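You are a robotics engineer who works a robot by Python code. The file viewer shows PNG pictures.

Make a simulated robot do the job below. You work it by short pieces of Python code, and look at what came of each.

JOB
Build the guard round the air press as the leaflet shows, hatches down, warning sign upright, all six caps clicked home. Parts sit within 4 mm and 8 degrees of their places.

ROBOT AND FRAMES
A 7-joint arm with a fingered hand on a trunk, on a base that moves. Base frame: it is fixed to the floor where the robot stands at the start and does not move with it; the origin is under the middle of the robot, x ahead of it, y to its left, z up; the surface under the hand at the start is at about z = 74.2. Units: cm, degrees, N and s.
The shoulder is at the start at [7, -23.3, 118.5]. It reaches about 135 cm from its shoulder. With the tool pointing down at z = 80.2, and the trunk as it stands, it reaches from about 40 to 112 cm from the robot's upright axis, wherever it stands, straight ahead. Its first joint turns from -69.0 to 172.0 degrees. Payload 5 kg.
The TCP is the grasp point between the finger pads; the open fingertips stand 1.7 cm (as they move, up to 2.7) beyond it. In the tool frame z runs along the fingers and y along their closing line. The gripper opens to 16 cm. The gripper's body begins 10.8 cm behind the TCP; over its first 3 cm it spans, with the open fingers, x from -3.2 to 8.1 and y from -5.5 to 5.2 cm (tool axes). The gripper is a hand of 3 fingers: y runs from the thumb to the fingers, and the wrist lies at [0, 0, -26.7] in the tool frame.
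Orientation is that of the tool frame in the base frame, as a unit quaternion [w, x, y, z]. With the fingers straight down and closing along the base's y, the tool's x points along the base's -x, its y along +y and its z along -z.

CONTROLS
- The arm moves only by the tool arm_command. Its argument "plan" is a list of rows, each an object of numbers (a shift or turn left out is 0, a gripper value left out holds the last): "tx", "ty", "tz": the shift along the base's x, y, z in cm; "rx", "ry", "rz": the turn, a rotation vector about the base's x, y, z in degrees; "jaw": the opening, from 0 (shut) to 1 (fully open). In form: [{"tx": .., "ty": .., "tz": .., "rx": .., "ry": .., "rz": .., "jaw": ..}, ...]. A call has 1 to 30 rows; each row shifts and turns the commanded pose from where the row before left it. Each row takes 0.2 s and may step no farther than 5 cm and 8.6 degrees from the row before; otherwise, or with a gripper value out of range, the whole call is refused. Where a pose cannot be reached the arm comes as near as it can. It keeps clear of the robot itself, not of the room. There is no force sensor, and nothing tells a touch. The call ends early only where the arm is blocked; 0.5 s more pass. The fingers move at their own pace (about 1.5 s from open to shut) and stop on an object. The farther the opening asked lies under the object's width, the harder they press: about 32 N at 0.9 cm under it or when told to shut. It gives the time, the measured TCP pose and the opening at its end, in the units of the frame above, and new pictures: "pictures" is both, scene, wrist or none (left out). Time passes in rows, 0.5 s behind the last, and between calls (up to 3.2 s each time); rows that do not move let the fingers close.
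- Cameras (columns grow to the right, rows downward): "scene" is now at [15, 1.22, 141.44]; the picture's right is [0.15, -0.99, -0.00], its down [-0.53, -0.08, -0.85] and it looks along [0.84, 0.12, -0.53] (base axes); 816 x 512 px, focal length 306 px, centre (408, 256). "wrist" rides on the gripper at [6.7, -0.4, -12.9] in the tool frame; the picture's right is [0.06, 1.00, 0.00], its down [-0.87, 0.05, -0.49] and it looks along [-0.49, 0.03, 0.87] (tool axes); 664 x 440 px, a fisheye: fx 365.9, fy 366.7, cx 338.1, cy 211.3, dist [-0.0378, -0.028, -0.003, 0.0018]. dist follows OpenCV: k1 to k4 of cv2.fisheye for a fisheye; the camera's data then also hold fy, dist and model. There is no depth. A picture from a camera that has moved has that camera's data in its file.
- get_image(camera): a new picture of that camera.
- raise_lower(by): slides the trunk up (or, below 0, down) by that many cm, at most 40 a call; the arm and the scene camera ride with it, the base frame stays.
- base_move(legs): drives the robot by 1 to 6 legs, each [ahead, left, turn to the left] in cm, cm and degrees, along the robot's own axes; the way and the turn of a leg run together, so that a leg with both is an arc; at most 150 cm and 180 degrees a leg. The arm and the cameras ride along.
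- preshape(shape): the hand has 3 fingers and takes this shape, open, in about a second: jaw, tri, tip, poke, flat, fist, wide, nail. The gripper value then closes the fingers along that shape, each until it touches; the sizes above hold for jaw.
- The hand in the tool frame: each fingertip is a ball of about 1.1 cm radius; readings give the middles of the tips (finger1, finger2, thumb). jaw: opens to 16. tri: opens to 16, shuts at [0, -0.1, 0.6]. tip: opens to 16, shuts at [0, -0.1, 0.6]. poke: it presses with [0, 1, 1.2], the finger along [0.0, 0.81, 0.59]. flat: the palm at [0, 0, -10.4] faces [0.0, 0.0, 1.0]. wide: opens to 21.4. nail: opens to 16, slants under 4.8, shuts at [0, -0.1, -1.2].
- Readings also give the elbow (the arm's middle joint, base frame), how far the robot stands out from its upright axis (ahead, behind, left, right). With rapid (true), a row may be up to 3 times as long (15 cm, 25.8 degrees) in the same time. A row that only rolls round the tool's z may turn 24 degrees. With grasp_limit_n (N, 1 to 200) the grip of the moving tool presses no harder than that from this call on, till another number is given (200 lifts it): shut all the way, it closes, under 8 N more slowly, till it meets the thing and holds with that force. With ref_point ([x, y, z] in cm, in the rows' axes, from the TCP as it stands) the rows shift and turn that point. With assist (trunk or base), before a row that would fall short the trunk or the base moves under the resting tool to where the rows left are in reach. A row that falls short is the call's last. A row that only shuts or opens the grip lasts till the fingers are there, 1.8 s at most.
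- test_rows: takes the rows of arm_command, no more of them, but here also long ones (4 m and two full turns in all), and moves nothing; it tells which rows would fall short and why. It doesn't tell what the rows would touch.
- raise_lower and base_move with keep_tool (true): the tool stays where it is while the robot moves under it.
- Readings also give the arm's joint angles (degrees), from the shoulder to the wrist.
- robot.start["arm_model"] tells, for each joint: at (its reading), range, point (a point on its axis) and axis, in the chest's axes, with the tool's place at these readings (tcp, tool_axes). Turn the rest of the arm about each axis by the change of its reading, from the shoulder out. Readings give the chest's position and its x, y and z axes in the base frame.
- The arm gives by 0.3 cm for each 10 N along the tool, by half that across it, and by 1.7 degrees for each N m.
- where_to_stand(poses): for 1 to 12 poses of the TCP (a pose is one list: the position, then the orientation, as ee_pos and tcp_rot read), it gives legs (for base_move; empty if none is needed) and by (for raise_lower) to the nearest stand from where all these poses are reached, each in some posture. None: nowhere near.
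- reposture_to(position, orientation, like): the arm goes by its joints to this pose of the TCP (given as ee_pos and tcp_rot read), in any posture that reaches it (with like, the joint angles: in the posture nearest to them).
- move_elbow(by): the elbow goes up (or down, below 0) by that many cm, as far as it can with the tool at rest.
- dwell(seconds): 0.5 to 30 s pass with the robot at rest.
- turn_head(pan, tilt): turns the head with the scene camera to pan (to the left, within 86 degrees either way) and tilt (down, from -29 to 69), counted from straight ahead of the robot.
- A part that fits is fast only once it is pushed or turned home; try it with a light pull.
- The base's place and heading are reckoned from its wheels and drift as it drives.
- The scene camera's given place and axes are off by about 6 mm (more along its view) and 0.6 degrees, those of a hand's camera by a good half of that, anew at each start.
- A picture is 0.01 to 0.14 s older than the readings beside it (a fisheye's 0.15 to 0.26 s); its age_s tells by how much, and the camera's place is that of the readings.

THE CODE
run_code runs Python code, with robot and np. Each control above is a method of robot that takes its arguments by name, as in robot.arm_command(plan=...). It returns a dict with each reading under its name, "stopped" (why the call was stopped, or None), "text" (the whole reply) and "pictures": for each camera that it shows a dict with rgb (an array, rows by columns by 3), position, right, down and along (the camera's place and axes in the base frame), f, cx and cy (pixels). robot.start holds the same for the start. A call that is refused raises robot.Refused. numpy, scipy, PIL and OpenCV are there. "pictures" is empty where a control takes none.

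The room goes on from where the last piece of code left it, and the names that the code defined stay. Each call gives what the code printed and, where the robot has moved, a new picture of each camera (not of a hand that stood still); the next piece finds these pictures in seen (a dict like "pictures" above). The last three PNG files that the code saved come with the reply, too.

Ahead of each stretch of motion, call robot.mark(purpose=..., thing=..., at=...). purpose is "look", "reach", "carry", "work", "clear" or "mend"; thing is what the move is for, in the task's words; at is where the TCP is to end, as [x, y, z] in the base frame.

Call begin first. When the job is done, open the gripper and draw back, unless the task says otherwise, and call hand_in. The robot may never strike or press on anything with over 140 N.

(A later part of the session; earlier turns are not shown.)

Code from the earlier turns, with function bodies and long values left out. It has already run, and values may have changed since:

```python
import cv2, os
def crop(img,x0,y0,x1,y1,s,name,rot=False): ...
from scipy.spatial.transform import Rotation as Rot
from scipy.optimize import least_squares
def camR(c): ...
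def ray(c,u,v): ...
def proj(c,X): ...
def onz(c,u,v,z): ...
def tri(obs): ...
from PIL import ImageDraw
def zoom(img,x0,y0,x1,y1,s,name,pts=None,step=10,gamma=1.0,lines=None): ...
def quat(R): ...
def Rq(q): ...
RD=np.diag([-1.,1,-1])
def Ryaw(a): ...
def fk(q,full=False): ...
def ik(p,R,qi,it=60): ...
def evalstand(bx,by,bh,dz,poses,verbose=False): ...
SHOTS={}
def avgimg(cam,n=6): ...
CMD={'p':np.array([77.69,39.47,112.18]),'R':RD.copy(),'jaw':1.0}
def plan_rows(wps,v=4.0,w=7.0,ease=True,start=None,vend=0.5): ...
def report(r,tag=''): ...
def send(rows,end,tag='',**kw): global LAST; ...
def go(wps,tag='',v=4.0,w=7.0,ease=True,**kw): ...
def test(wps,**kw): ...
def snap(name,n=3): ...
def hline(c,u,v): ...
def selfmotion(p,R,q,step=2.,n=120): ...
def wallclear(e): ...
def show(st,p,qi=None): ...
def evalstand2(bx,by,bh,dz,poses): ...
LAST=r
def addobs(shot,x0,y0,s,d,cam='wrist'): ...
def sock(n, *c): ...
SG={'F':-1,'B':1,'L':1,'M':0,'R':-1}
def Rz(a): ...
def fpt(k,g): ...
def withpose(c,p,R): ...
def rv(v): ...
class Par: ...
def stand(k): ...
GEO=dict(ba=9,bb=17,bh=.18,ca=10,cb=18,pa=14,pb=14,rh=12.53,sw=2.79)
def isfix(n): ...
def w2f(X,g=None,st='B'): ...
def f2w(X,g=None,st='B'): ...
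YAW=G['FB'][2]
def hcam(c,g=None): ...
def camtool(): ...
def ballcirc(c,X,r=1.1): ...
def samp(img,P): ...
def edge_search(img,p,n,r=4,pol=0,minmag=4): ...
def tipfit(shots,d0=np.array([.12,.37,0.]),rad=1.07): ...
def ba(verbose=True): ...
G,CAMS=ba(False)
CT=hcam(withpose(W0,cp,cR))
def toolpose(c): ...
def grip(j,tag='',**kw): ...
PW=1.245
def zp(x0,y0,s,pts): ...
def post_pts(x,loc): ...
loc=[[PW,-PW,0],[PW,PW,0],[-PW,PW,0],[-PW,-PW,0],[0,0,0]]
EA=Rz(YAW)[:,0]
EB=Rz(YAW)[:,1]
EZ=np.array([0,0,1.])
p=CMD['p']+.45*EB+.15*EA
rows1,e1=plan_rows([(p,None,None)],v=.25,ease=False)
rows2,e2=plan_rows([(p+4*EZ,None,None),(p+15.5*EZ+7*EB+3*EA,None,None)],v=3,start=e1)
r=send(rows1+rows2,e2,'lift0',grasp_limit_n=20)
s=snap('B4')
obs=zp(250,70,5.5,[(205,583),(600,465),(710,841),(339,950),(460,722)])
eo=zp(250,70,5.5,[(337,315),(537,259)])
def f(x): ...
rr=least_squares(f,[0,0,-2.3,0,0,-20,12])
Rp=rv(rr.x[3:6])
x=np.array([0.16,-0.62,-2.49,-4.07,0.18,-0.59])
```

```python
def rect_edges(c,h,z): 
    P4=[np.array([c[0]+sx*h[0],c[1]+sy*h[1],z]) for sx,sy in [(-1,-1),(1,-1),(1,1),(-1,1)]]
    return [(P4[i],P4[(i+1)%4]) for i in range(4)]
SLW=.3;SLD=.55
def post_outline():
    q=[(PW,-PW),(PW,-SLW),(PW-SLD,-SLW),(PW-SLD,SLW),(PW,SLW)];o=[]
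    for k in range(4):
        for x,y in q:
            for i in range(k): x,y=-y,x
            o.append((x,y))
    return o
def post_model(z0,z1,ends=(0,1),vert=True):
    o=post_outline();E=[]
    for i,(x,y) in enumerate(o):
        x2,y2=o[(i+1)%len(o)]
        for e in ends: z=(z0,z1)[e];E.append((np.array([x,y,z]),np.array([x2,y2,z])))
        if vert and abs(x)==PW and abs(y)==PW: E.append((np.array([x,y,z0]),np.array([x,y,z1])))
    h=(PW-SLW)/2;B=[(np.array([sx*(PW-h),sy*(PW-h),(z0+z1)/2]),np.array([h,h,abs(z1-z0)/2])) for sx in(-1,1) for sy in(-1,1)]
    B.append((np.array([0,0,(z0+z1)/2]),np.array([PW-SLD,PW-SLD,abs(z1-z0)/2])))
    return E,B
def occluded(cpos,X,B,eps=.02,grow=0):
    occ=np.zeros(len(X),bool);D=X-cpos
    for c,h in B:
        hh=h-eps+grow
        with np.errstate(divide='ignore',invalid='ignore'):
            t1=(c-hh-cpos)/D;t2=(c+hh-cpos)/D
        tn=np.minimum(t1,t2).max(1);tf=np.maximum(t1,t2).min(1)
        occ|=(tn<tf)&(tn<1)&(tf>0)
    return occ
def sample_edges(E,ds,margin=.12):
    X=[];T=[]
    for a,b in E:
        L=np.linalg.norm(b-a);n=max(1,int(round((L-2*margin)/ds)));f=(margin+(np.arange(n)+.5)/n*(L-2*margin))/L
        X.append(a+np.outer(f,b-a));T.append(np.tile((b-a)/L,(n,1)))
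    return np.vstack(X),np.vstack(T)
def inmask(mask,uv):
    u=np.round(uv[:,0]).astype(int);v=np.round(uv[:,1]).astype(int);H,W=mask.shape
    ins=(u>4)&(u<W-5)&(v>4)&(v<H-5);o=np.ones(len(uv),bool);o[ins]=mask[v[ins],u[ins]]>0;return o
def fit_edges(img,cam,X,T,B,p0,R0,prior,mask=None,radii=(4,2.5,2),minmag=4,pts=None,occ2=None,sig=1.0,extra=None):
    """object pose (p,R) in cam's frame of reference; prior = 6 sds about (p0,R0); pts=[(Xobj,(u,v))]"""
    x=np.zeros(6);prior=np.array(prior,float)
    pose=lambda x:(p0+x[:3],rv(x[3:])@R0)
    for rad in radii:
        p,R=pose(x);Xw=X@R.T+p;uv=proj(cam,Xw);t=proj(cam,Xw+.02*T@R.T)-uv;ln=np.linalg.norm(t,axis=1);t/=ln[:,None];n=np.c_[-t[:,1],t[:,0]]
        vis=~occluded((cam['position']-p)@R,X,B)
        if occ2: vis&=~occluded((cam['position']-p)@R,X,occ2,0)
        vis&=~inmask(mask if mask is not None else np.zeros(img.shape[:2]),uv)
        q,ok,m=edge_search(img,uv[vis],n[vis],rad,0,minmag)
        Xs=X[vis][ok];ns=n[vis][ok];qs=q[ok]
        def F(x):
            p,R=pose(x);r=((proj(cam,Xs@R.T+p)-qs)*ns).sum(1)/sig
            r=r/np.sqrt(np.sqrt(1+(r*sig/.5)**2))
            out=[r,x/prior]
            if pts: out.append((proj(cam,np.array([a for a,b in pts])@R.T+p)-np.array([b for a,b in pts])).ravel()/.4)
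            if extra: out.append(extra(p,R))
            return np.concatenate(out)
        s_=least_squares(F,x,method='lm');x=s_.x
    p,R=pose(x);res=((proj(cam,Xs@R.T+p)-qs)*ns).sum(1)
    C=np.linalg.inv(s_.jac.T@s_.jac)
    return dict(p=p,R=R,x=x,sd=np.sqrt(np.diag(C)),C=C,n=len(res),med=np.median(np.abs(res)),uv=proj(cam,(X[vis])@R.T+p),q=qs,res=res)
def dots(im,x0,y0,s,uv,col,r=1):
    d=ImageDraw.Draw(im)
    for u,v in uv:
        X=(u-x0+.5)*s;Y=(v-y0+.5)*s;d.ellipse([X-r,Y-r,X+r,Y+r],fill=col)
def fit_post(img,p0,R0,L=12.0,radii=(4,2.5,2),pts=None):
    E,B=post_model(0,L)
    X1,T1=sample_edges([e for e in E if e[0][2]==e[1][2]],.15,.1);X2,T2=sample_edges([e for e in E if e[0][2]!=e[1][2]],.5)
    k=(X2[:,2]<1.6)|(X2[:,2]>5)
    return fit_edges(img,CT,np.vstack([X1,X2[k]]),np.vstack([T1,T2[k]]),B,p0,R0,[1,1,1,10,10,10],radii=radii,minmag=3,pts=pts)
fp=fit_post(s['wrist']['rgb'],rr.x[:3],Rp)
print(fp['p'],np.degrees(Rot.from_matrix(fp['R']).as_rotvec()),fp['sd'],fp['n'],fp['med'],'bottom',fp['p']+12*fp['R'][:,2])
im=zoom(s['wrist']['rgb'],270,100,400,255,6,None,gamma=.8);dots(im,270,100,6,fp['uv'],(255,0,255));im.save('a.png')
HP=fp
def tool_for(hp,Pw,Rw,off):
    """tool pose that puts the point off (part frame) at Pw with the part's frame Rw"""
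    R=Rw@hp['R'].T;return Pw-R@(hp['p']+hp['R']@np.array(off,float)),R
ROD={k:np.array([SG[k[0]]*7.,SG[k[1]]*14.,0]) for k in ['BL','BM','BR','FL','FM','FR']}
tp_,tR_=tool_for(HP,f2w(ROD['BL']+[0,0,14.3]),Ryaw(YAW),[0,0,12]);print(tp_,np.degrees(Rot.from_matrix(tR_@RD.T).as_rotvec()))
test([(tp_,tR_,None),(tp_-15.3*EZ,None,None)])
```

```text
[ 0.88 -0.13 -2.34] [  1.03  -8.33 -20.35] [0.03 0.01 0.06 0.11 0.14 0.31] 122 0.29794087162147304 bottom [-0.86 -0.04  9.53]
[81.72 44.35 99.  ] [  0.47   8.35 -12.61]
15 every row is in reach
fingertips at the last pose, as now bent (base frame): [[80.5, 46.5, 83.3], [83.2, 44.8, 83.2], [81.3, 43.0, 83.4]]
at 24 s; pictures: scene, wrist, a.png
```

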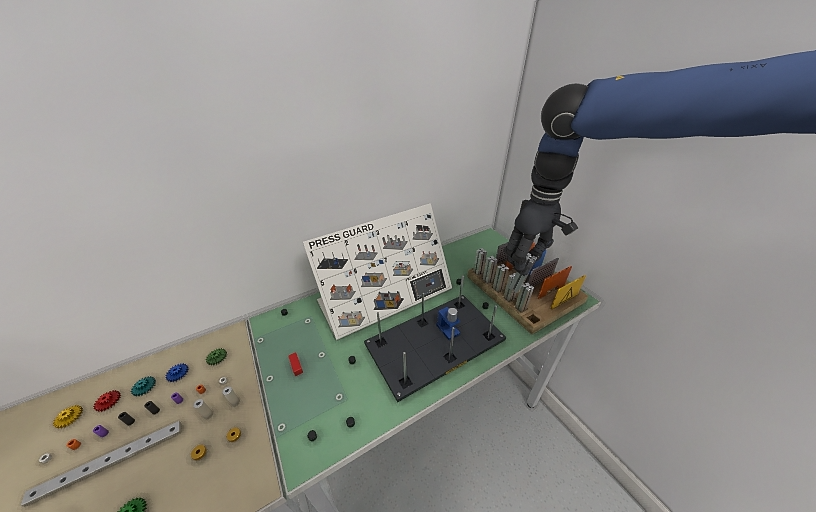

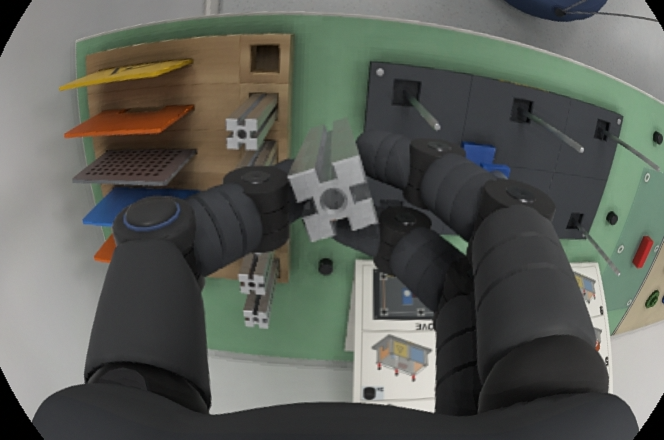

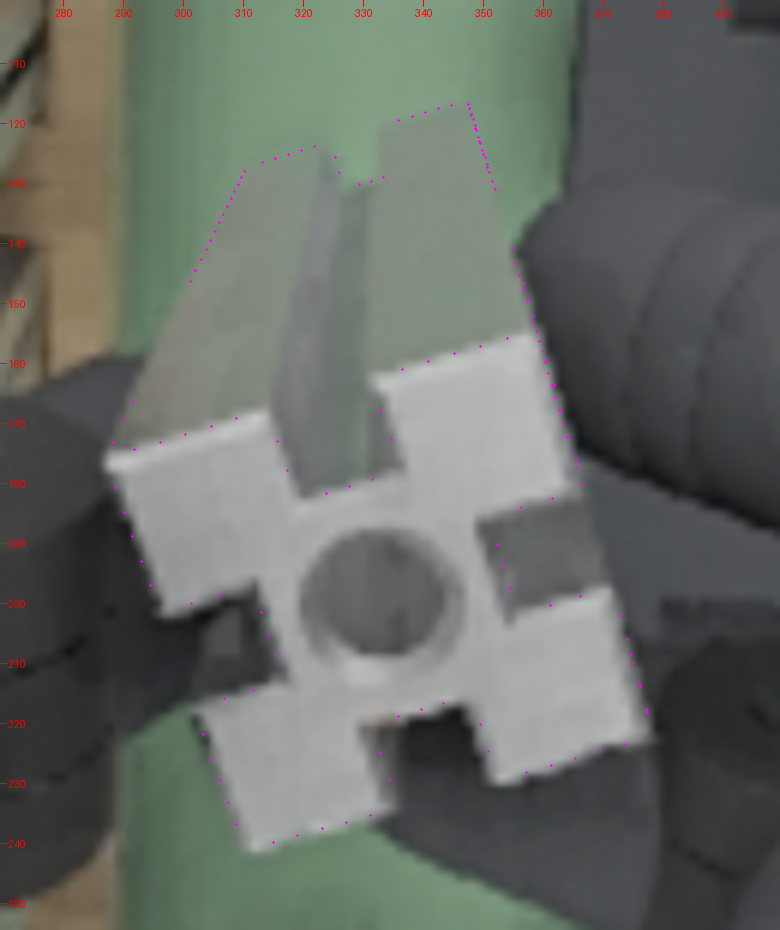

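```python
PW=1.25;SLD=.58
r=go([(tp_,tR_,None)],'overBL',v=3.5);print(r['fingertips'],r['elbow'])
s=snap('B5')
fp=fit_post(s['wrist']['rgb'],HP['p'],HP['R'])
def showpost(fp): print('post in hand',fp['p'],np.degrees(Rot.from_matrix(fp['R']).as_rotvec()),'n',fp['n'],'med',round(fp['med'],2),'bottom',fp['p']+12*fp['R'][:,2])
showpost(fp)
# fixture model
def fixture_model(skip=()):
    E=rect_edges((0,0),(10,18),0)+rect_edges((0,0),(10,18),-1.4)
    for k,c in ROD.items():
        if k not in skip: E+=rect_edges(c,(1.395,1.395),0)
    B=[(np.array([0,0,-.7]),np.array([10,18,.7]))]
    return E,B
c=hcam(s['wrist']);E,B=fixture_model();X,T=sample_edges(E,.4)
im=zoom(s['wrist']['rgb'],60,0,560,260,3,None,gamma=.7);dots(im,60,0,3,proj(c,f2w(X)),(255,0,255));dots(im,60,0,3,fp['uv'],(0,255,255))
dots(im,60,0,3,proj(c,f2w(np.array([fpt(t+k,GEO) for k in ROD for t in 'rb' if not(t=='b' and k[1]=='M')]))),(255,0,0),2);im.save('a.png')
zoom(s['scene']['rgb'],350,240,430,360,8,'b.png',gamma=.7)
```

```text
overBL t 27.0 cmd [81.72 44.35 99.  ] meas-cmd [ 0.31  0.03 -0.  ] rot [-0.03 -0.18 -0.04] open 1.13 stopped None trunk 28.5
[[1.53, 1.65, 0.56], [-1.52, 0.79, 0.36], [0.03, -1.45, 0.33]] [59.24, 12.74, 148.65]
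post in hand [ 0.91 -0.13 -2.36] [  1.32  -8.93 -21.39] n 151 med 0.28 bottom [-0.96 -0.06  9.49]
at 27 s; pictures: scene, wrist, a.png, b.png
```

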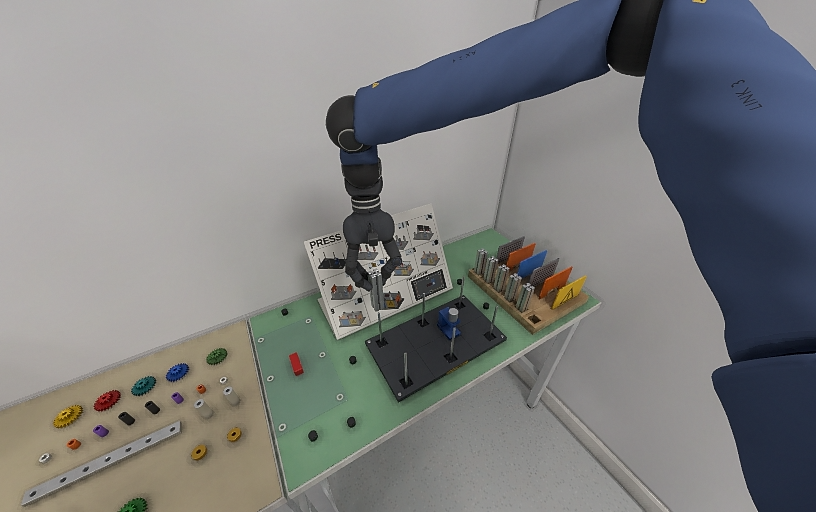

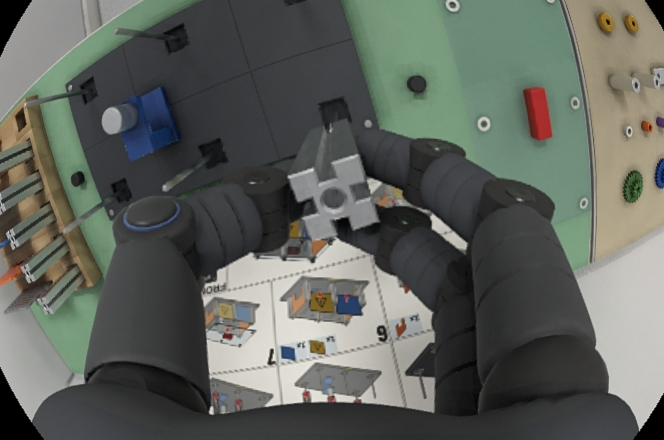

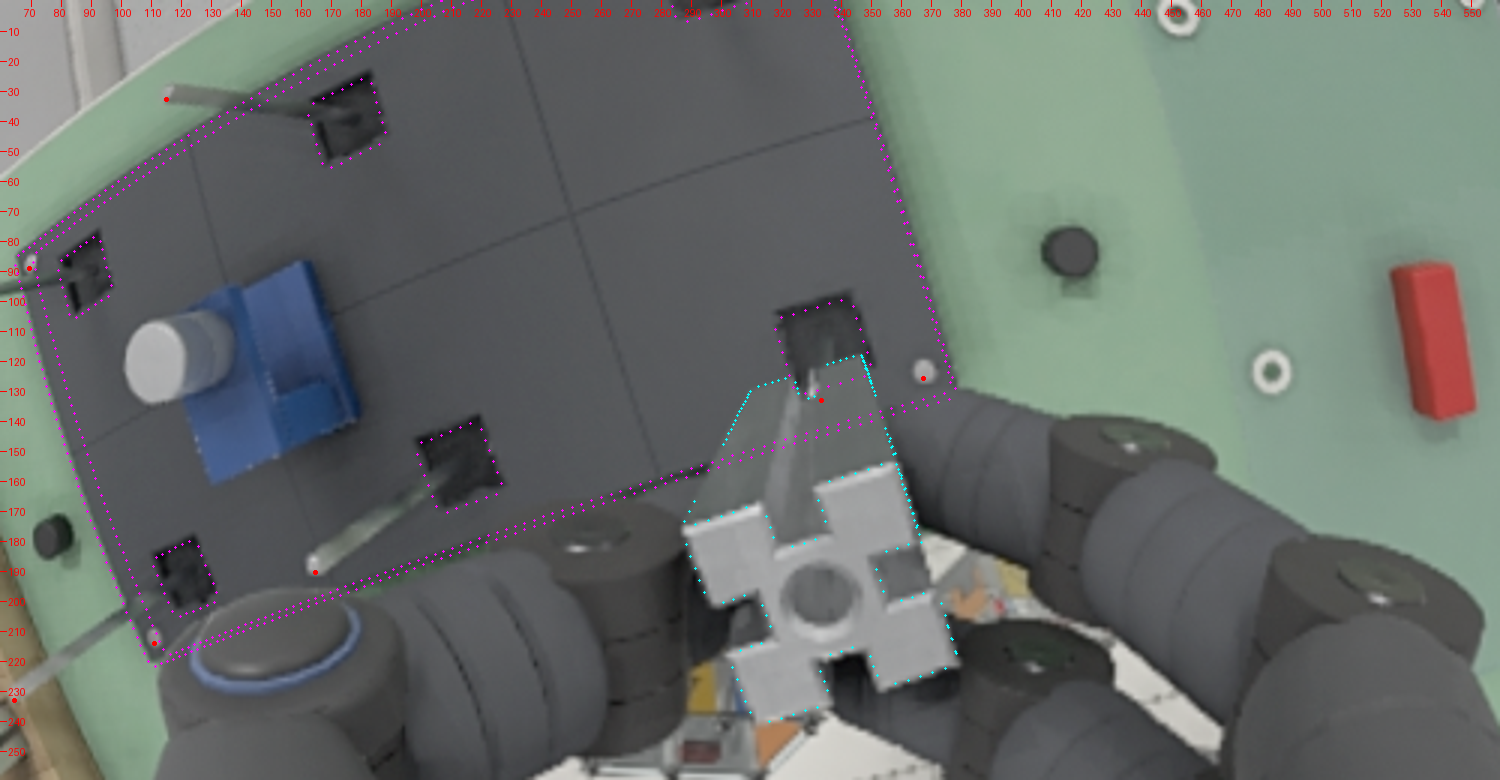

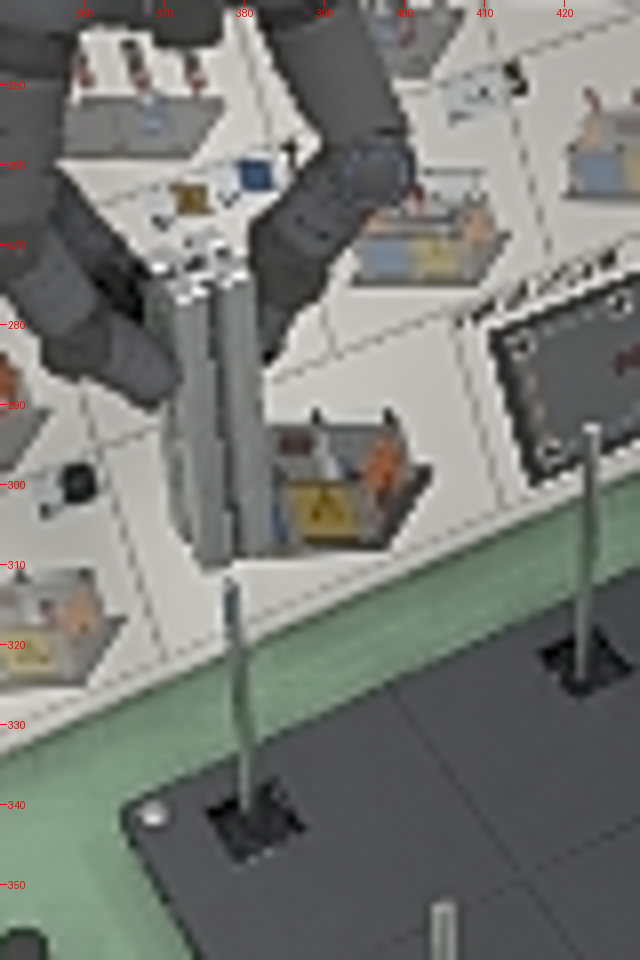

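```python
def polymask(polys):
    m=np.zeros((440,664),np.uint8)
    for p in polys: cv2.fillPoly(m,[np.array(p,np.int32)],1)
    return m
MASKPOST=polymask([[(30,440),(83,350),(106,225),(118,198),(170,190),(212,178),(233,161),(278,155),(305,105),(358,105),(362,126),(470,133),(472,165),(560,178),(614,330),(640,440)]])
DONE={'posts':[],'panels':[]}
RR=.3;PTOP=11.0;PTH=.2;PHW=6.17;PANH=11.0
PANEL={'BL':((7,7),'b'),'BR':((7,-7),'b'),'L':((0,14),'a'),'R':((0,-14),'a'),'FL':((-7,7),'b'),'FR':((-7,-7),'b')}
def fix_samples(cposF,ds=.45):
    E,B=fixture_model(DONE['posts']);X,T=sample_edges(E[:8],ds*1.5,.4);X=[X];T=[T]
    if len(E)>8: a,b=sample_edges(E[8:],ds,.3);X.append(a);T.append(b)
    occ=[(np.array([1.0,-5.0,4.5]),np.array([4.6,2.4,4.5]))]
    for k,c in ROD.items():
        d=(c-cposF)[:2];n=np.r_[-d[1],d[0],0]/np.linalg.norm(d)
        z0=PTOP+.1 if k in DONE['posts'] else 3
        if np.linalg.norm(d)>4:
            a,b=sample_edges([(c+sg*RR*n+[0,0,z0],c+sg*RR*n+[0,0,GEO['rh']-.2]) for sg in(-1,1)],.6);X.append(a);T.append(b)
        B.append((c+[0,0,6],np.array([.2,.2,6.4])))
        if k in DONE['posts']:
            e,b_=post_model(0,PTOP,ends=(1,));a,b=sample_edges([(p+c,q+c) for p,q in e if p[2]==q[2]],.3,.12);X.append(a);T.append(b)
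            a,b=sample_edges([(p+c,q+c) for p,q in e if p[2]!=q[2]],1.2,.3);X.append(a);T.append(b)
            B+=[(cc+c,h) for cc,h in b_]
    for k in DONE['panels']:
        (a,b),ax=PANEL[k];h=np.array([PTH+.15,PHW,PANH/2]) if ax=='b' else np.array([PHW,PTH+.15,PANH/2]);occ.append((np.array([a,b,PANH/2]),h))
    return np.vstack(X),np.vstack(T),B,occ
def fit_fix(s,mask,pts=None,radii=(5,3,2),occx=None):
    """returns the camera's pose in the (fixed) world model and the tool's"""
    c=hcam(s['wrist']);p0=f2w([0,0,0]);R0=Rz(G['FB'][2])
    X,T,B,occ=fix_samples(w2f(c['position']))
    piv=w2f(c['position']);B=[(a-piv,h) for a,h in B];occ=[(a-piv,h) for a,h in occ+(occx or [])]
    pp=[(fpt(k,GEO)-piv,v) for k,v in pts.items()] if pts else None
    f=fit_edges(s['wrist']['rgb'],c,X-piv,T,B,c['position'],R0,[.15,.15,.15,.2,.2,.2],mask,radii,3,pp,occ)
    # camera pose in the world model
    M=R0@f['R'].T;cam=withpose(c,c['position']+M@(c['position']-f['p']),M@camR(c))
    f['cam']=cam;f['tp'],f['tR']=toolpose(cam);return f
def rvd(R): return np.degrees(Rot.from_matrix(R).as_rotvec())
def part_err(ff,hp,off,Pf,Rw):
    Pw=ff['tp']+ff['tR']@(hp['p']+hp['R']@np.array(off,float));e=w2f(Pw)-Pf
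    er=rvd(ff['tR']@hp['R']@Rw.T)@Rz(G['FB'][2]);return e,er
def overlay(s,fits,box=(60,0,560,260),sc=3,name='a.png',gamma=.7):
    im=zoom(s['wrist']['rgb'],*box,sc,None,gamma=gamma,step=20)
    for f,col in zip(fits,[(255,0,255),(0,255,255),(255,255,0)]): dots(im,box[0],box[1],sc,f['uv'],col)
    im.save(name)
GEO.update(rh=G['rh'],bh=G['bh'])
ff=fit_fix(s,MASKPOST);print(ff['x'],ff['sd'],ff['n'],ff['med'],'tool',ff['tp'],'cmd',CMD['p'],LAST['ee_pos'])
print(part_err(ff,fp,[0,0,12],ROD['BL'],Ryaw(YAW)))
pts={k:zp(60,0,3,[v])[0] for k,v in dict(rFM=(168,94),rBM=(314,563),rBR=(12,694),bBL=(924,371),bFR=(30,263),bBR=(155,637)).items()}
print({k:(proj(ff['cam'],f2w(fpt(k,GEO)))[0]-v).round(1) for k,v in pts.items()})
ff2=fit_fix(s,MASKPOST,pts);print(part_err(ff2,fp,[0,0,12],ROD['BL'],Ryaw(YAW)))
overlay(s,[ff,fp],(40,0,420,250),4)
```

```text
[-0.13  0.02  0.06  0.11  0.15  0.04] [0.06 0.07 0.07 0.11 0.09 0.07] 258 0.16220434955943308 tool [82.08 44.34 98.9 ] cmd [81.72 44.35 99.  ] [82.03, 44.38, 99.0]
(array([ 0.47, -0.12, 14.22]), array([-0.4, -0.7,  1.1]))
{'rFM': array([-0.4, -0.4]), 'rBM': array([0.4, 0.9]), 'rBR': array([0.8, 0.3]), 'bBL': array([0.4, 0.1]), 'bFR': array([-0. ,  0.2]), 'bBR': array([-0.1,  0.5])}
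(array([ 0.48, -0.11, 14.25]), array([-0.39, -0.68,  1.11]))
at 27 s; pictures: a.png
```

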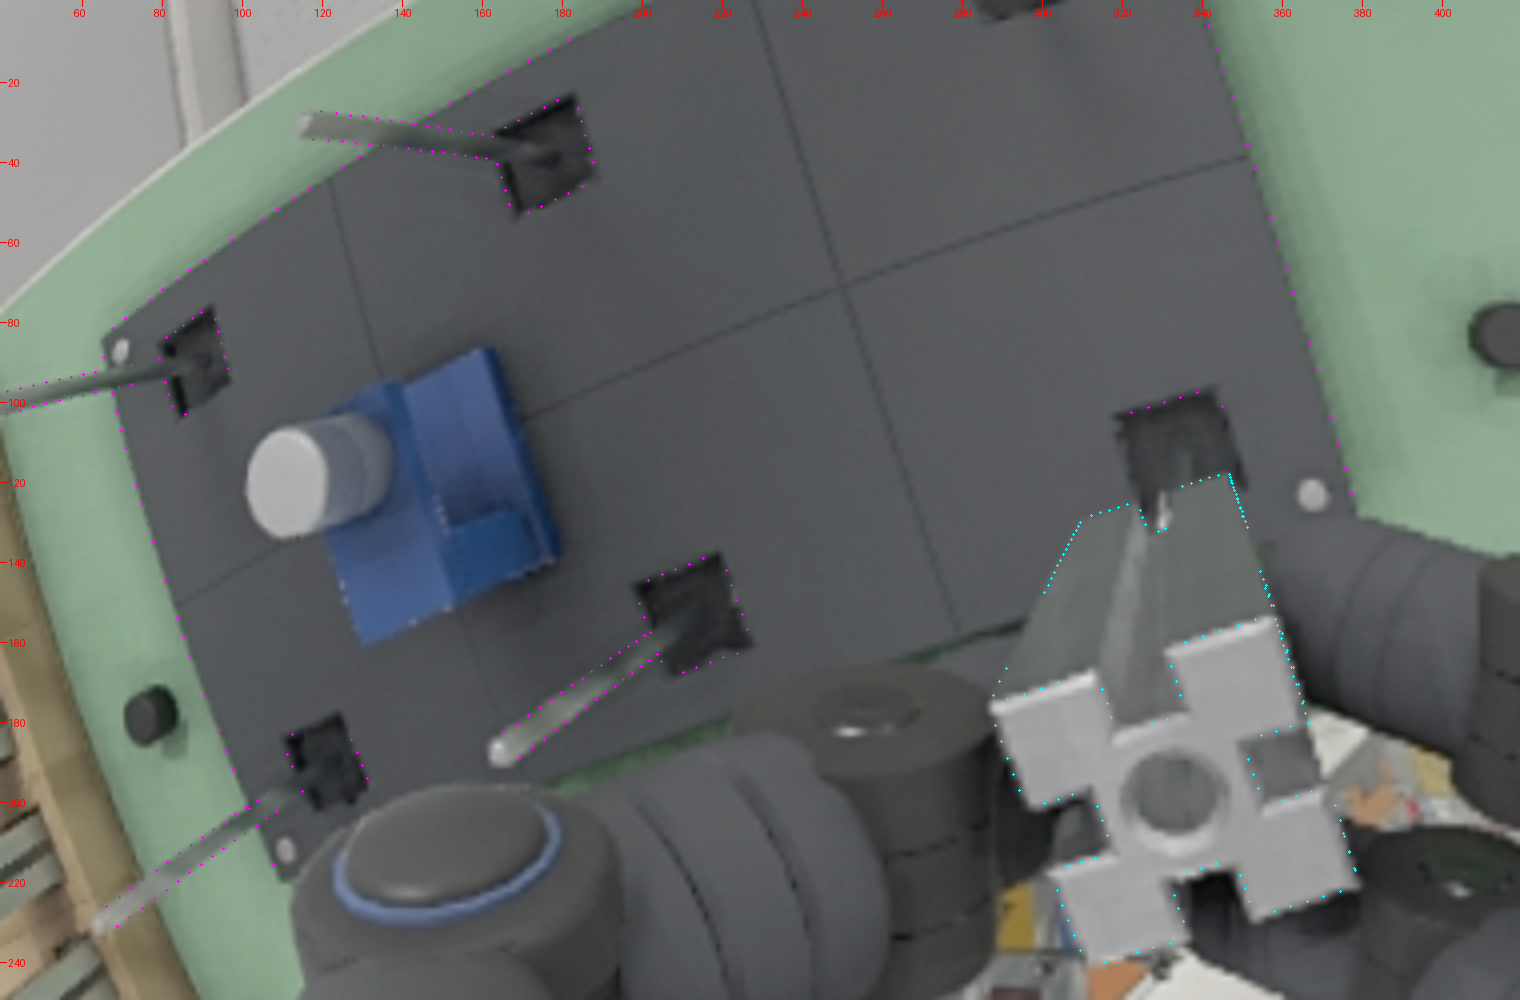

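```python
def corrected(ff,hp,off,Pf,Rw,rot=True):
    """commanded pose that brings the part's point off to Pf (fixture frame) with orientation Rw"""
    if rot: tp,tR=tool_for(hp,f2w(Pf),Rw,off)
    else: tR=ff['tR'];tp=f2w(Pf)-tR@(hp['p']+hp['R']@np.array(off,float))
    return CMD['p']+tp-ff['tp'],tR@ff['tR'].T@CMD['R']
HP=fp
p,R=corrected(ff,HP,[0,0,12],ROD['BL']+[0,0,13.1],Ryaw(YAW))
r=go([(p,R,None)],'alignBL',v=1)
s=snap('B6');fp=fit_post(s['wrist']['rgb'],HP['p'],HP['R']);showpost(fp)
ff=fit_fix(s,MASKPOST);print(ff['x'],ff['n'],ff['med'],'tool',ff['tp'])
print(part_err(ff,fp,[0,0,12],ROD['BL'],Ryaw(YAW)))
overlay(s,[ff,fp],(270,80,400,250),5)
zoom(s['scene']['rgb'],355,270,405,350,10,'b.png',gamma=.7)
```

```text
alignBL t 27.8 cmd [81.36 44.35 97.88] meas-cmd [0.17 0.   0.1 ] rot [ 0.15 -0.07 -0.  ] open 1.13 stopped None trunk 28.5
post in hand [ 0.92 -0.13 -2.38] [  1.37  -8.95 -21.41] n 151 med 0.35 bottom [-0.96 -0.07  9.47]
[-0.05 -0.   -0.01  0.    0.09 -0.05] 240 0.16928743123981818 tool [81.66 44.42 97.83]
(array([-0.04,  0.11, 13.18]), array([ 0.12, -0.1 ,  0.19]))
at 28 s; pictures: scene, wrist, a.png, b.png
```

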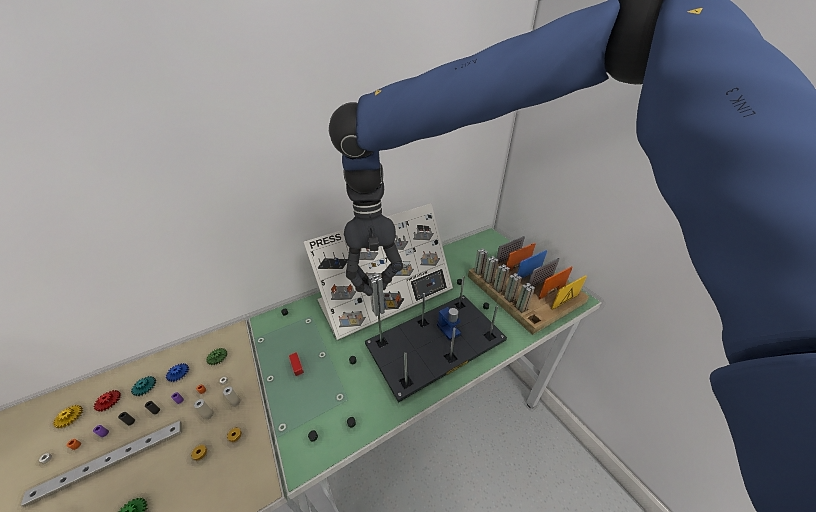

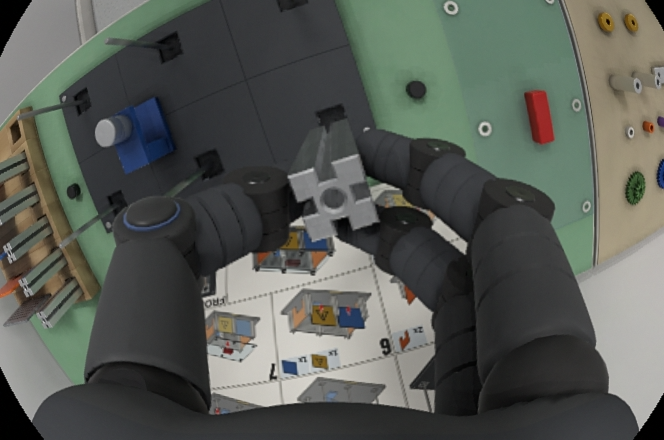

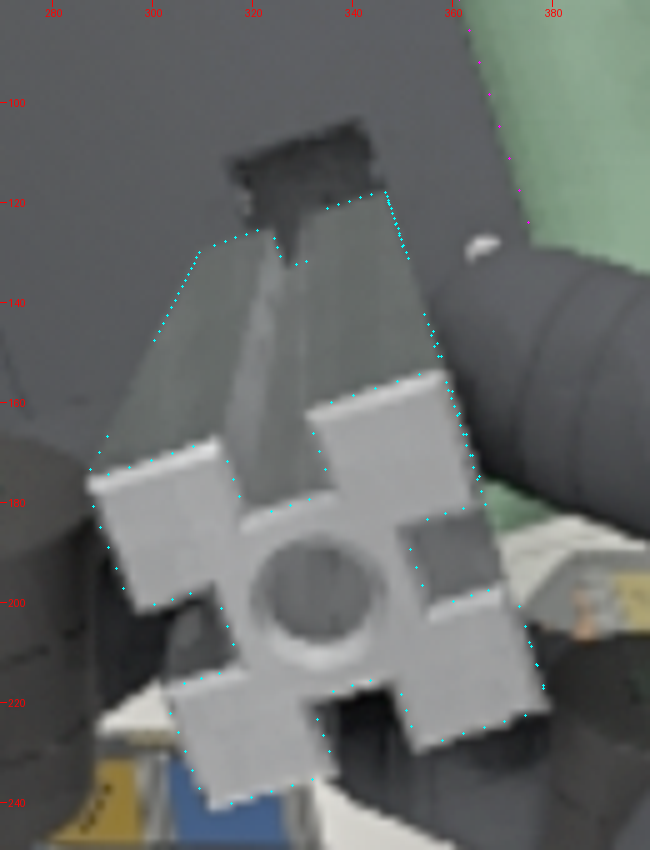

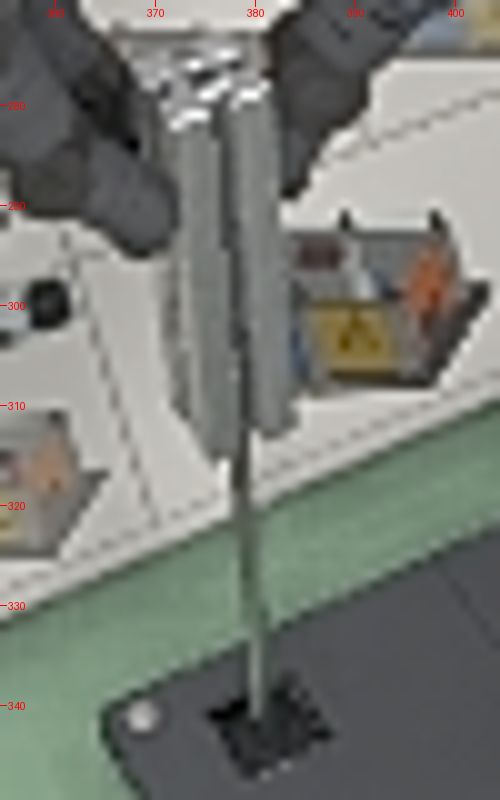

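```python
p=CMD['p']+.03*EA-.09*EB
r=go([(p-.3*EZ,None,None),(p-2.2*EZ,None,None)],'inBL',v=.6,ease=False)
s=snap('B7');fp=fit_post(s['wrist']['rgb'],HP['p'],HP['R']);showpost(fp)
ff=fit_fix(s,MASKPOST);print(ff['x'],ff['n'],ff['med'],'tool',ff['tp'])
print(part_err(ff,fp,[0,0,12],ROD['BL'],Ryaw(YAW)))
```

```text
inBL t 28.9 cmd [81.4  44.26 95.68] meas-cmd [-0.    0.16  0.06] rot [0.06 0.06 0.12] open 1.14 stopped None trunk 28.5
post in hand [ 0.94 -0.12 -2.34] [  1.88  -9.8  -21.42] n 129 med 0.31 bottom [-1.13 -0.12  9.48]
[ 0.   -0.03 -0.22  0.15  0.11 -0.15] 225 0.1430310905613947 tool [81.55 44.44 95.83]
(array([-0.03,  0.02, 11.14]), array([-0.61, -0.69,  0.2 ]))
at 29 s; pictures: scene, wrist
```

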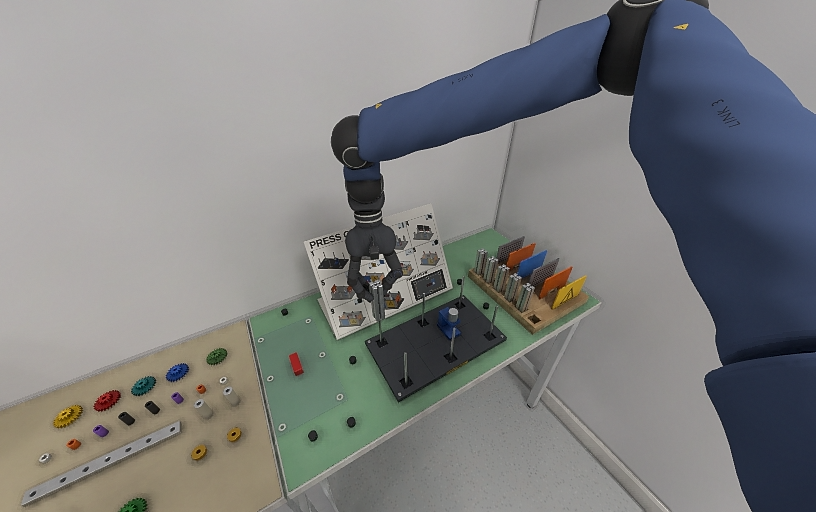

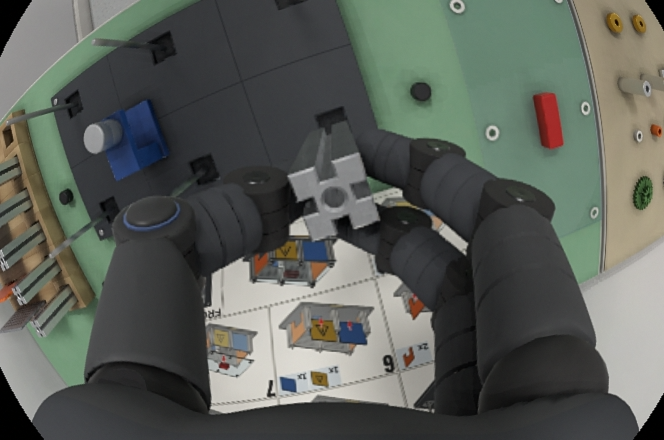

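```python
p=CMD['p']+.1*EA-.08*EB
r=go([(p-2*EZ,None,None),(p-10.3*EZ,None,None)],'slideBL',v=1.8) if False else None
rows1,e1=plan_rows([(p-1.5*EZ,None,None),(p-10.4*EZ,None,None)],v=2.0)
rows2,e2=plan_rows([(p-12.0*EZ,None,None)],v=.6,ease=False,start=e1)
r=send(rows1+rows2,e2,'seatBL')
s=snap('B8');fp=fit_post(s['wrist']['rgb'],fp['p'],fp['R']);showpost(fp)
ff=fit_fix(s,MASKPOST);print(ff['x'],ff['n'],ff['med'],'tool',ff['tp'])
print(part_err(ff,fp,[0,0,12],ROD['BL'],Ryaw(YAW)))
overlay(s,[ff,fp],(240,70,420,250),5)
```

```text
seatBL t 31.2 cmd [81.51 44.2  83.68] meas-cmd [0.15 0.21 0.07] rot [ 0.16 -0.07  0.11] open 1.12 stopped None trunk 28.5
post in hand [ 0.9  -0.13 -2.3 ] [  1.5   -9.19 -21.34] n 131 med 0.28 bottom [-1.03 -0.08  9.54]
[-0.06  0.09 -0.11  0.17 -0.   -0.01] 144 0.14250768320605317 tool [81.66 44.37 83.95]
(array([-0.02,  0.01, -0.78]), array([-0.07, -0.13,  0.14]))
at 31 s; pictures: scene, wrist, a.png
```

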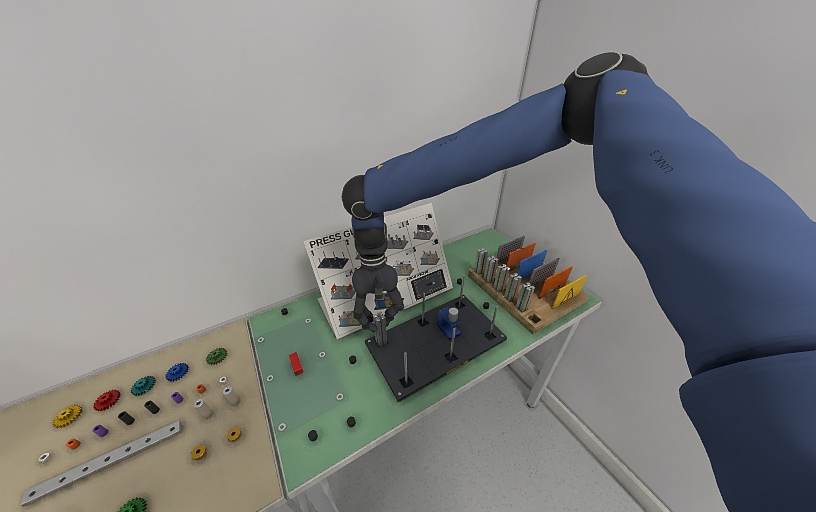

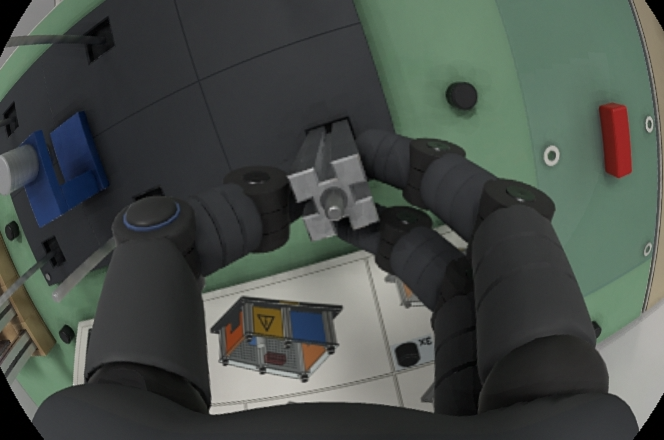

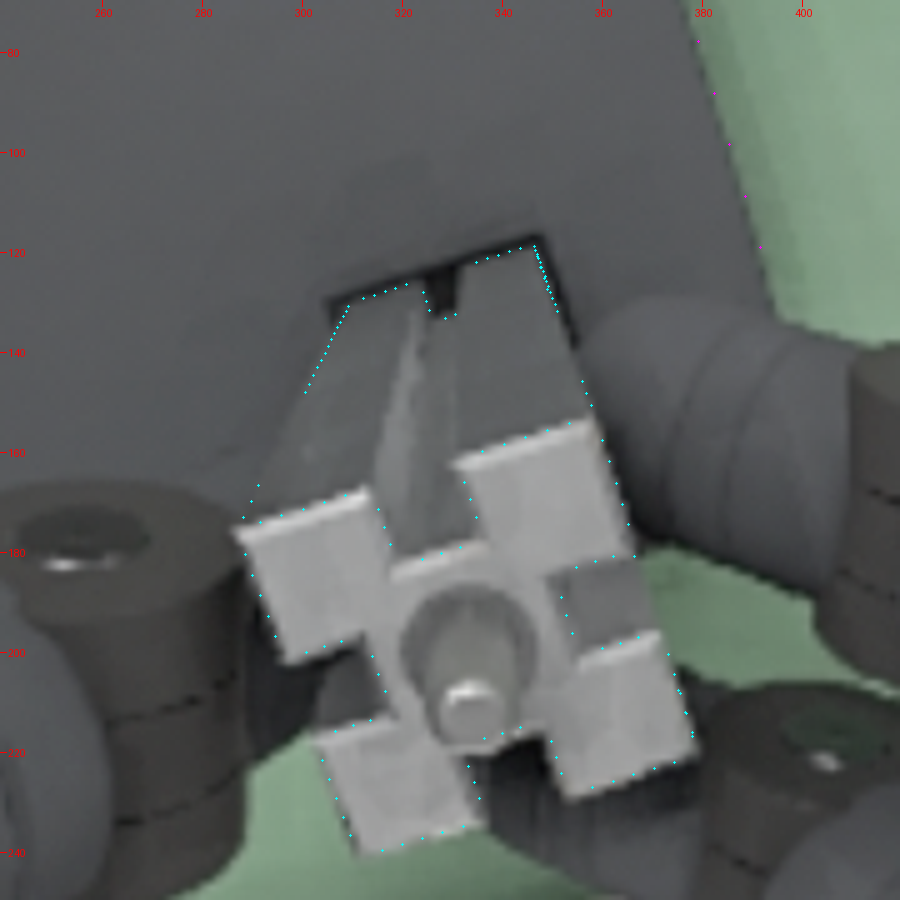

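```python
robot.mark(purpose='clear',thing='first post',at=list(CMD['p']+8*EZ))
r=grip(4.4/16,'rel')
DONE['posts'].append('BL')
GOFF=np.array([.46,-.1]);GY=-21.4
RG=Ryaw(YAW+GY)
def post_grasp(a,z=PTOP-2.4):
    return f2w([a,-28.5,z])-RG@np.r_[GOFF,0]
pg=post_grasp(15);print(pg)
robot.mark(purpose='reach',thing='second post',at=list(pg))
p0=CMD['p'].copy()
r=go([(p0+6.5*EZ,None,None),(p0+9.5*EZ-4*EB,None,None),(pg+9*EZ+5*EB,RG,None),(pg+6.5*EZ,RG,None)],'pre5',v=4);print(r['elbow'],r['joint angles'])
s=snap('B9')
def fit_rackpost(s,a,radii=(6,3,2)):
    c=hcam(s['wrist']);tp,tR=toolpose(c)
    p0=(f2w([a,-28.5,PTOP])-tp)@tR;R0=tR.T@Ryaw(YAW)
    E,B=post_model(0,9.4,ends=(0,))
    X1,T1=sample_edges([e for e in E if e[0][2]==e[1][2]],.15,.1)
    return fit_edges(s['wrist']['rgb'],CT,X1,T1,B,p0,R0,[.4,.4,.15,.7,.7,2],None,radii,4),p0
fr,p0=fit_rackpost(s,15);print(p0,fr['p'],rvd(fr['R']),fr['n'],fr['med'])
overlay(s,[fr],(220,60,460,280),4)
```

```text
rel t 32.7 cmd [81.51 44.2  83.68] meas-cmd [-0.07  0.19  0.1 ] rot [ 0.16 -0.07  0.11] open 4.53 stopped None trunk 28.5
[95.3   3.3  83.75]
pre5 t 35.9 cmd [95.3   3.3  90.25] meas-cmd [0.04 0.07 0.11] rot [0.  0.  0.2] open 4.43 stopped None trunk 28.5
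[53.33, -0.16, 139.49] [107.1, 28.9, -126.3, 71.3, -67.9, 22.6, 37.5]
[ 0.62 -0.18  4.07] [ 0.59 -0.07  4.03] [ -0.1    0.   -21.67] 76 0.27193273283018315
at 36 s; pictures: scene, wrist, a.png
```

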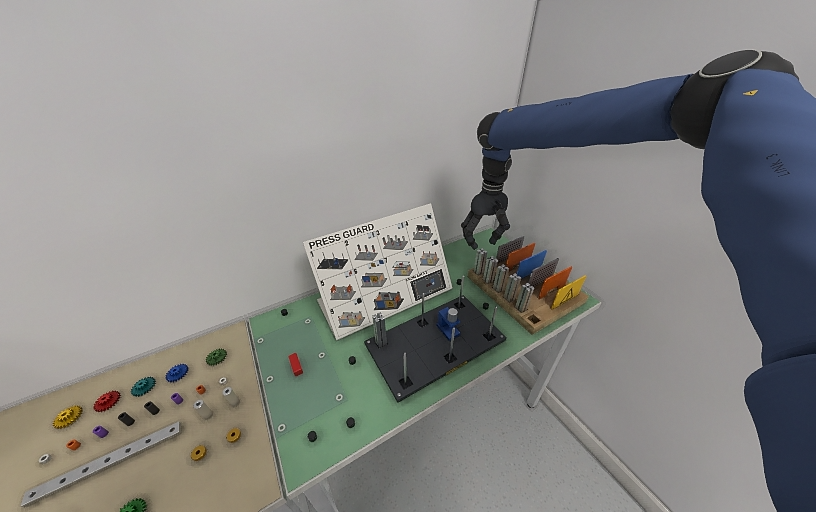

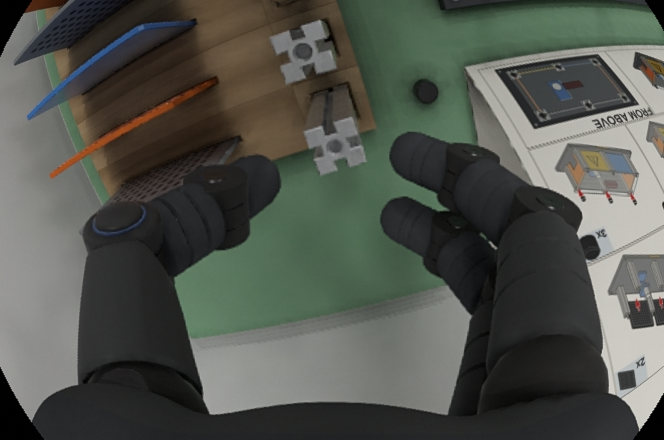

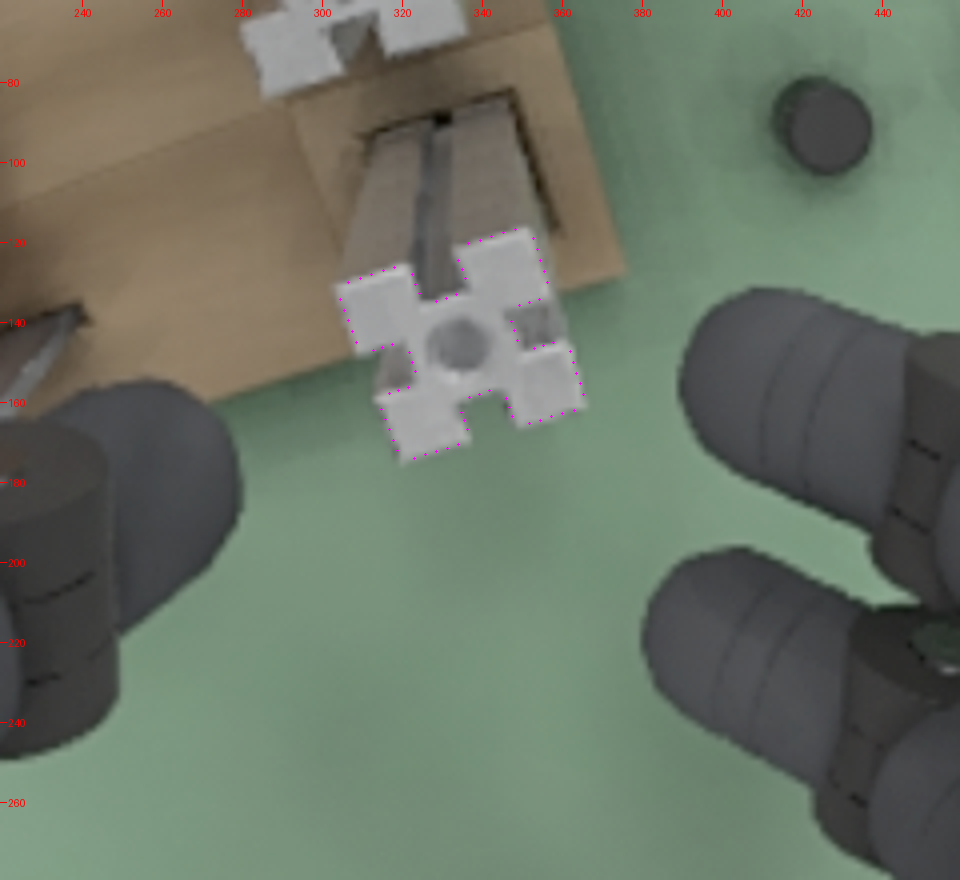

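```python
def down_to(fr,want):
    d=CMD['R']@(fr['p']-np.array(want));p=CMD['p'].copy()
    return [(p+[d[0],d[1],d[2]*.35],None,None),(p+d,None,None)]
r=go(down_to(fr,[*GOFF,-2.4]),'down5',v=3)
r=grip(0,'grip5',grasp_limit_n=20);print(r['fingertips'])
s=snap('B10')
def fit_post_rack(s,p0,R0,radii=(6,3,2)):
    E,B=post_model(0,9.0,ends=(0,))
    X1,T1=sample_edges([e for e in E if e[0][2]==e[1][2]],.15,.1);X2,T2=sample_edges([e for e in E if e[0][2]!=e[1][2]],.5)
    k=(X2[:,2]<1.6)|(X2[:,2]>5)
    return fit_edges(s['wrist']['rgb'],CT,np.vstack([X1,X2[k]]),np.vstack([T1,T2[k]]),B,p0,R0,[1,1,1,5,5,10],radii=radii,minmag=3)
fp=fit_post_rack(s,np.array([*GOFF,-2.4]),fr['R']);showpost(fp)
overlay(s,[fp],(250,80,420,280),4.5)
```

```text
down5 t 37.0 cmd [95.18  3.36 83.82] meas-cmd [0.02 0.17 0.02] rot [-0.11  0.01  0.2 ] open 4.43 stopped None trunk 28.5
grip5 t 38.5 cmd [95.18  3.36 83.82] meas-cmd [0.03 0.19 0.05] rot [-0.13 -0.1   0.2 ] open 1.69 stopped None trunk 28.5
[[1.57, 2.06, 0.62], [-1.46, 1.52, 0.58], [-0.01, -2.35, 0.48]]
post in hand [ 0.46  0.04 -2.3 ] [  1.87  -0.34 -20.45] n 109 med 0.49 bottom [ 0.32 -0.33  9.69]
at 38 s; pictures: scene, wrist, a.png
```

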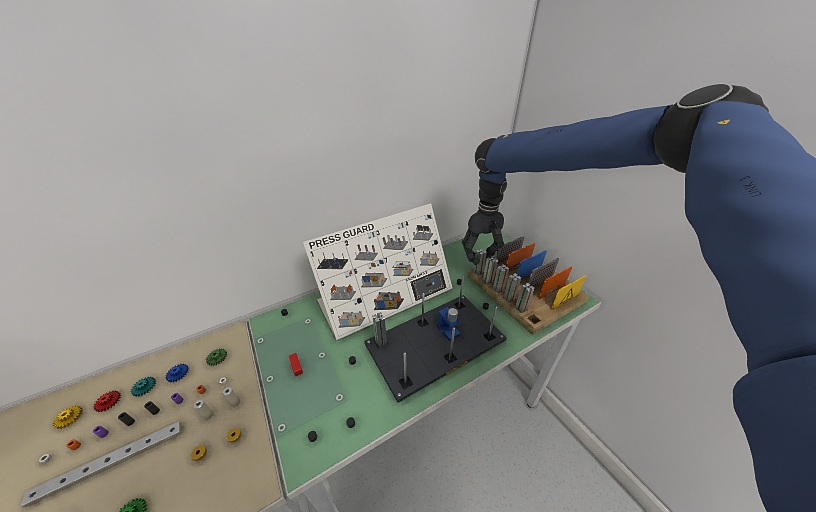

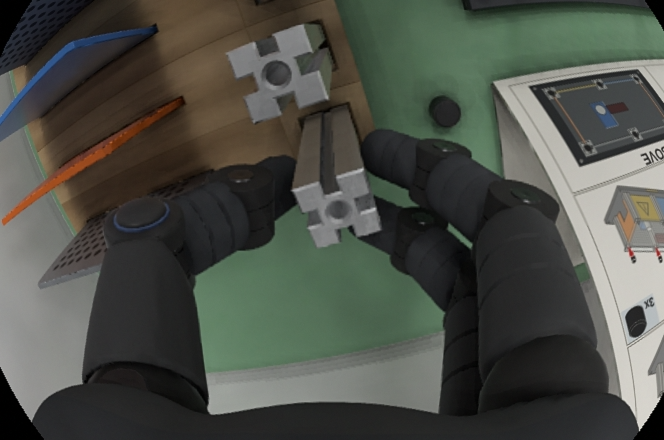

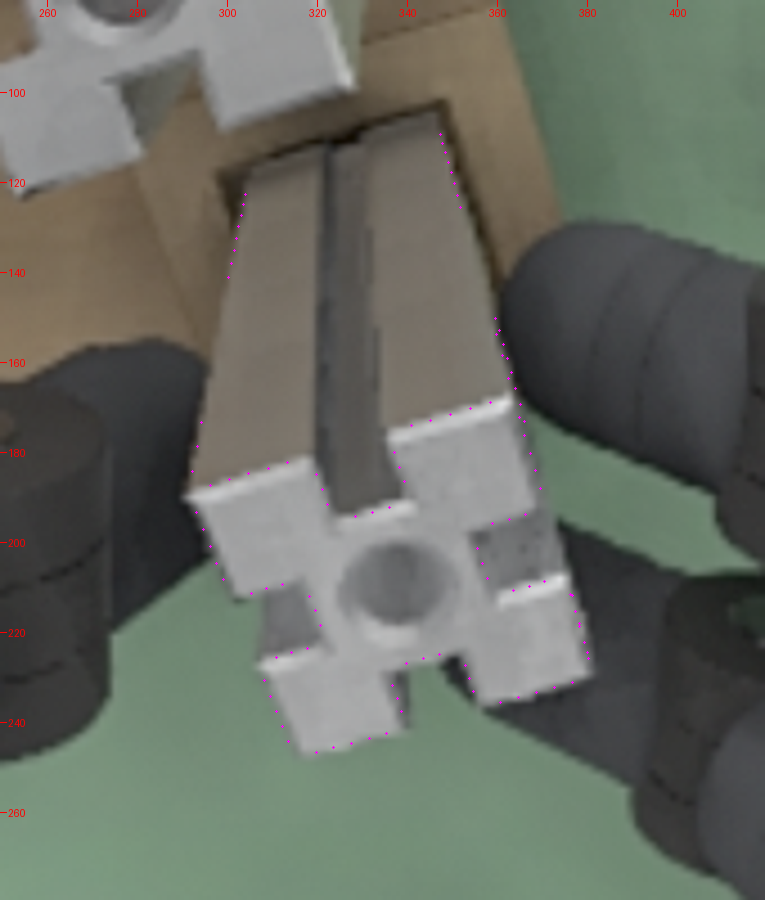

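```python
robot.mark(purpose='carry',thing='second post to the back middle rod',at=list(f2w(ROD['BM']+[0,0,8.6])))
r=go([(CMD['p']+2*EZ,None,None)],'lift5',v=1,ease=False);print(r['fingertips'])
s=snap('B11');fp=fit_post_rack(s,fp['p'],fp['R']);showpost(fp)
overlay(s,[fp],(250,80,420,280),4)
```

```text
lift5 t 39.4 cmd [95.18  3.36 85.82] meas-cmd [-0.    0.16 -0.14] rot [-0.01 -0.11  0.2 ] open 1.44 stopped None trunk 28.5
[[1.54, 2.11, 0.58], [-1.45, 0.46, 0.4], [0.05, -1.89, 0.45]]
post in hand [ 0.24 -0.03 -1.67] [  0.36   6.   -19.93] n 57 med 0.64 bottom [ 1.46 -0.32 10.26]
at 39 s; pictures: scene, wrist, a.png
```

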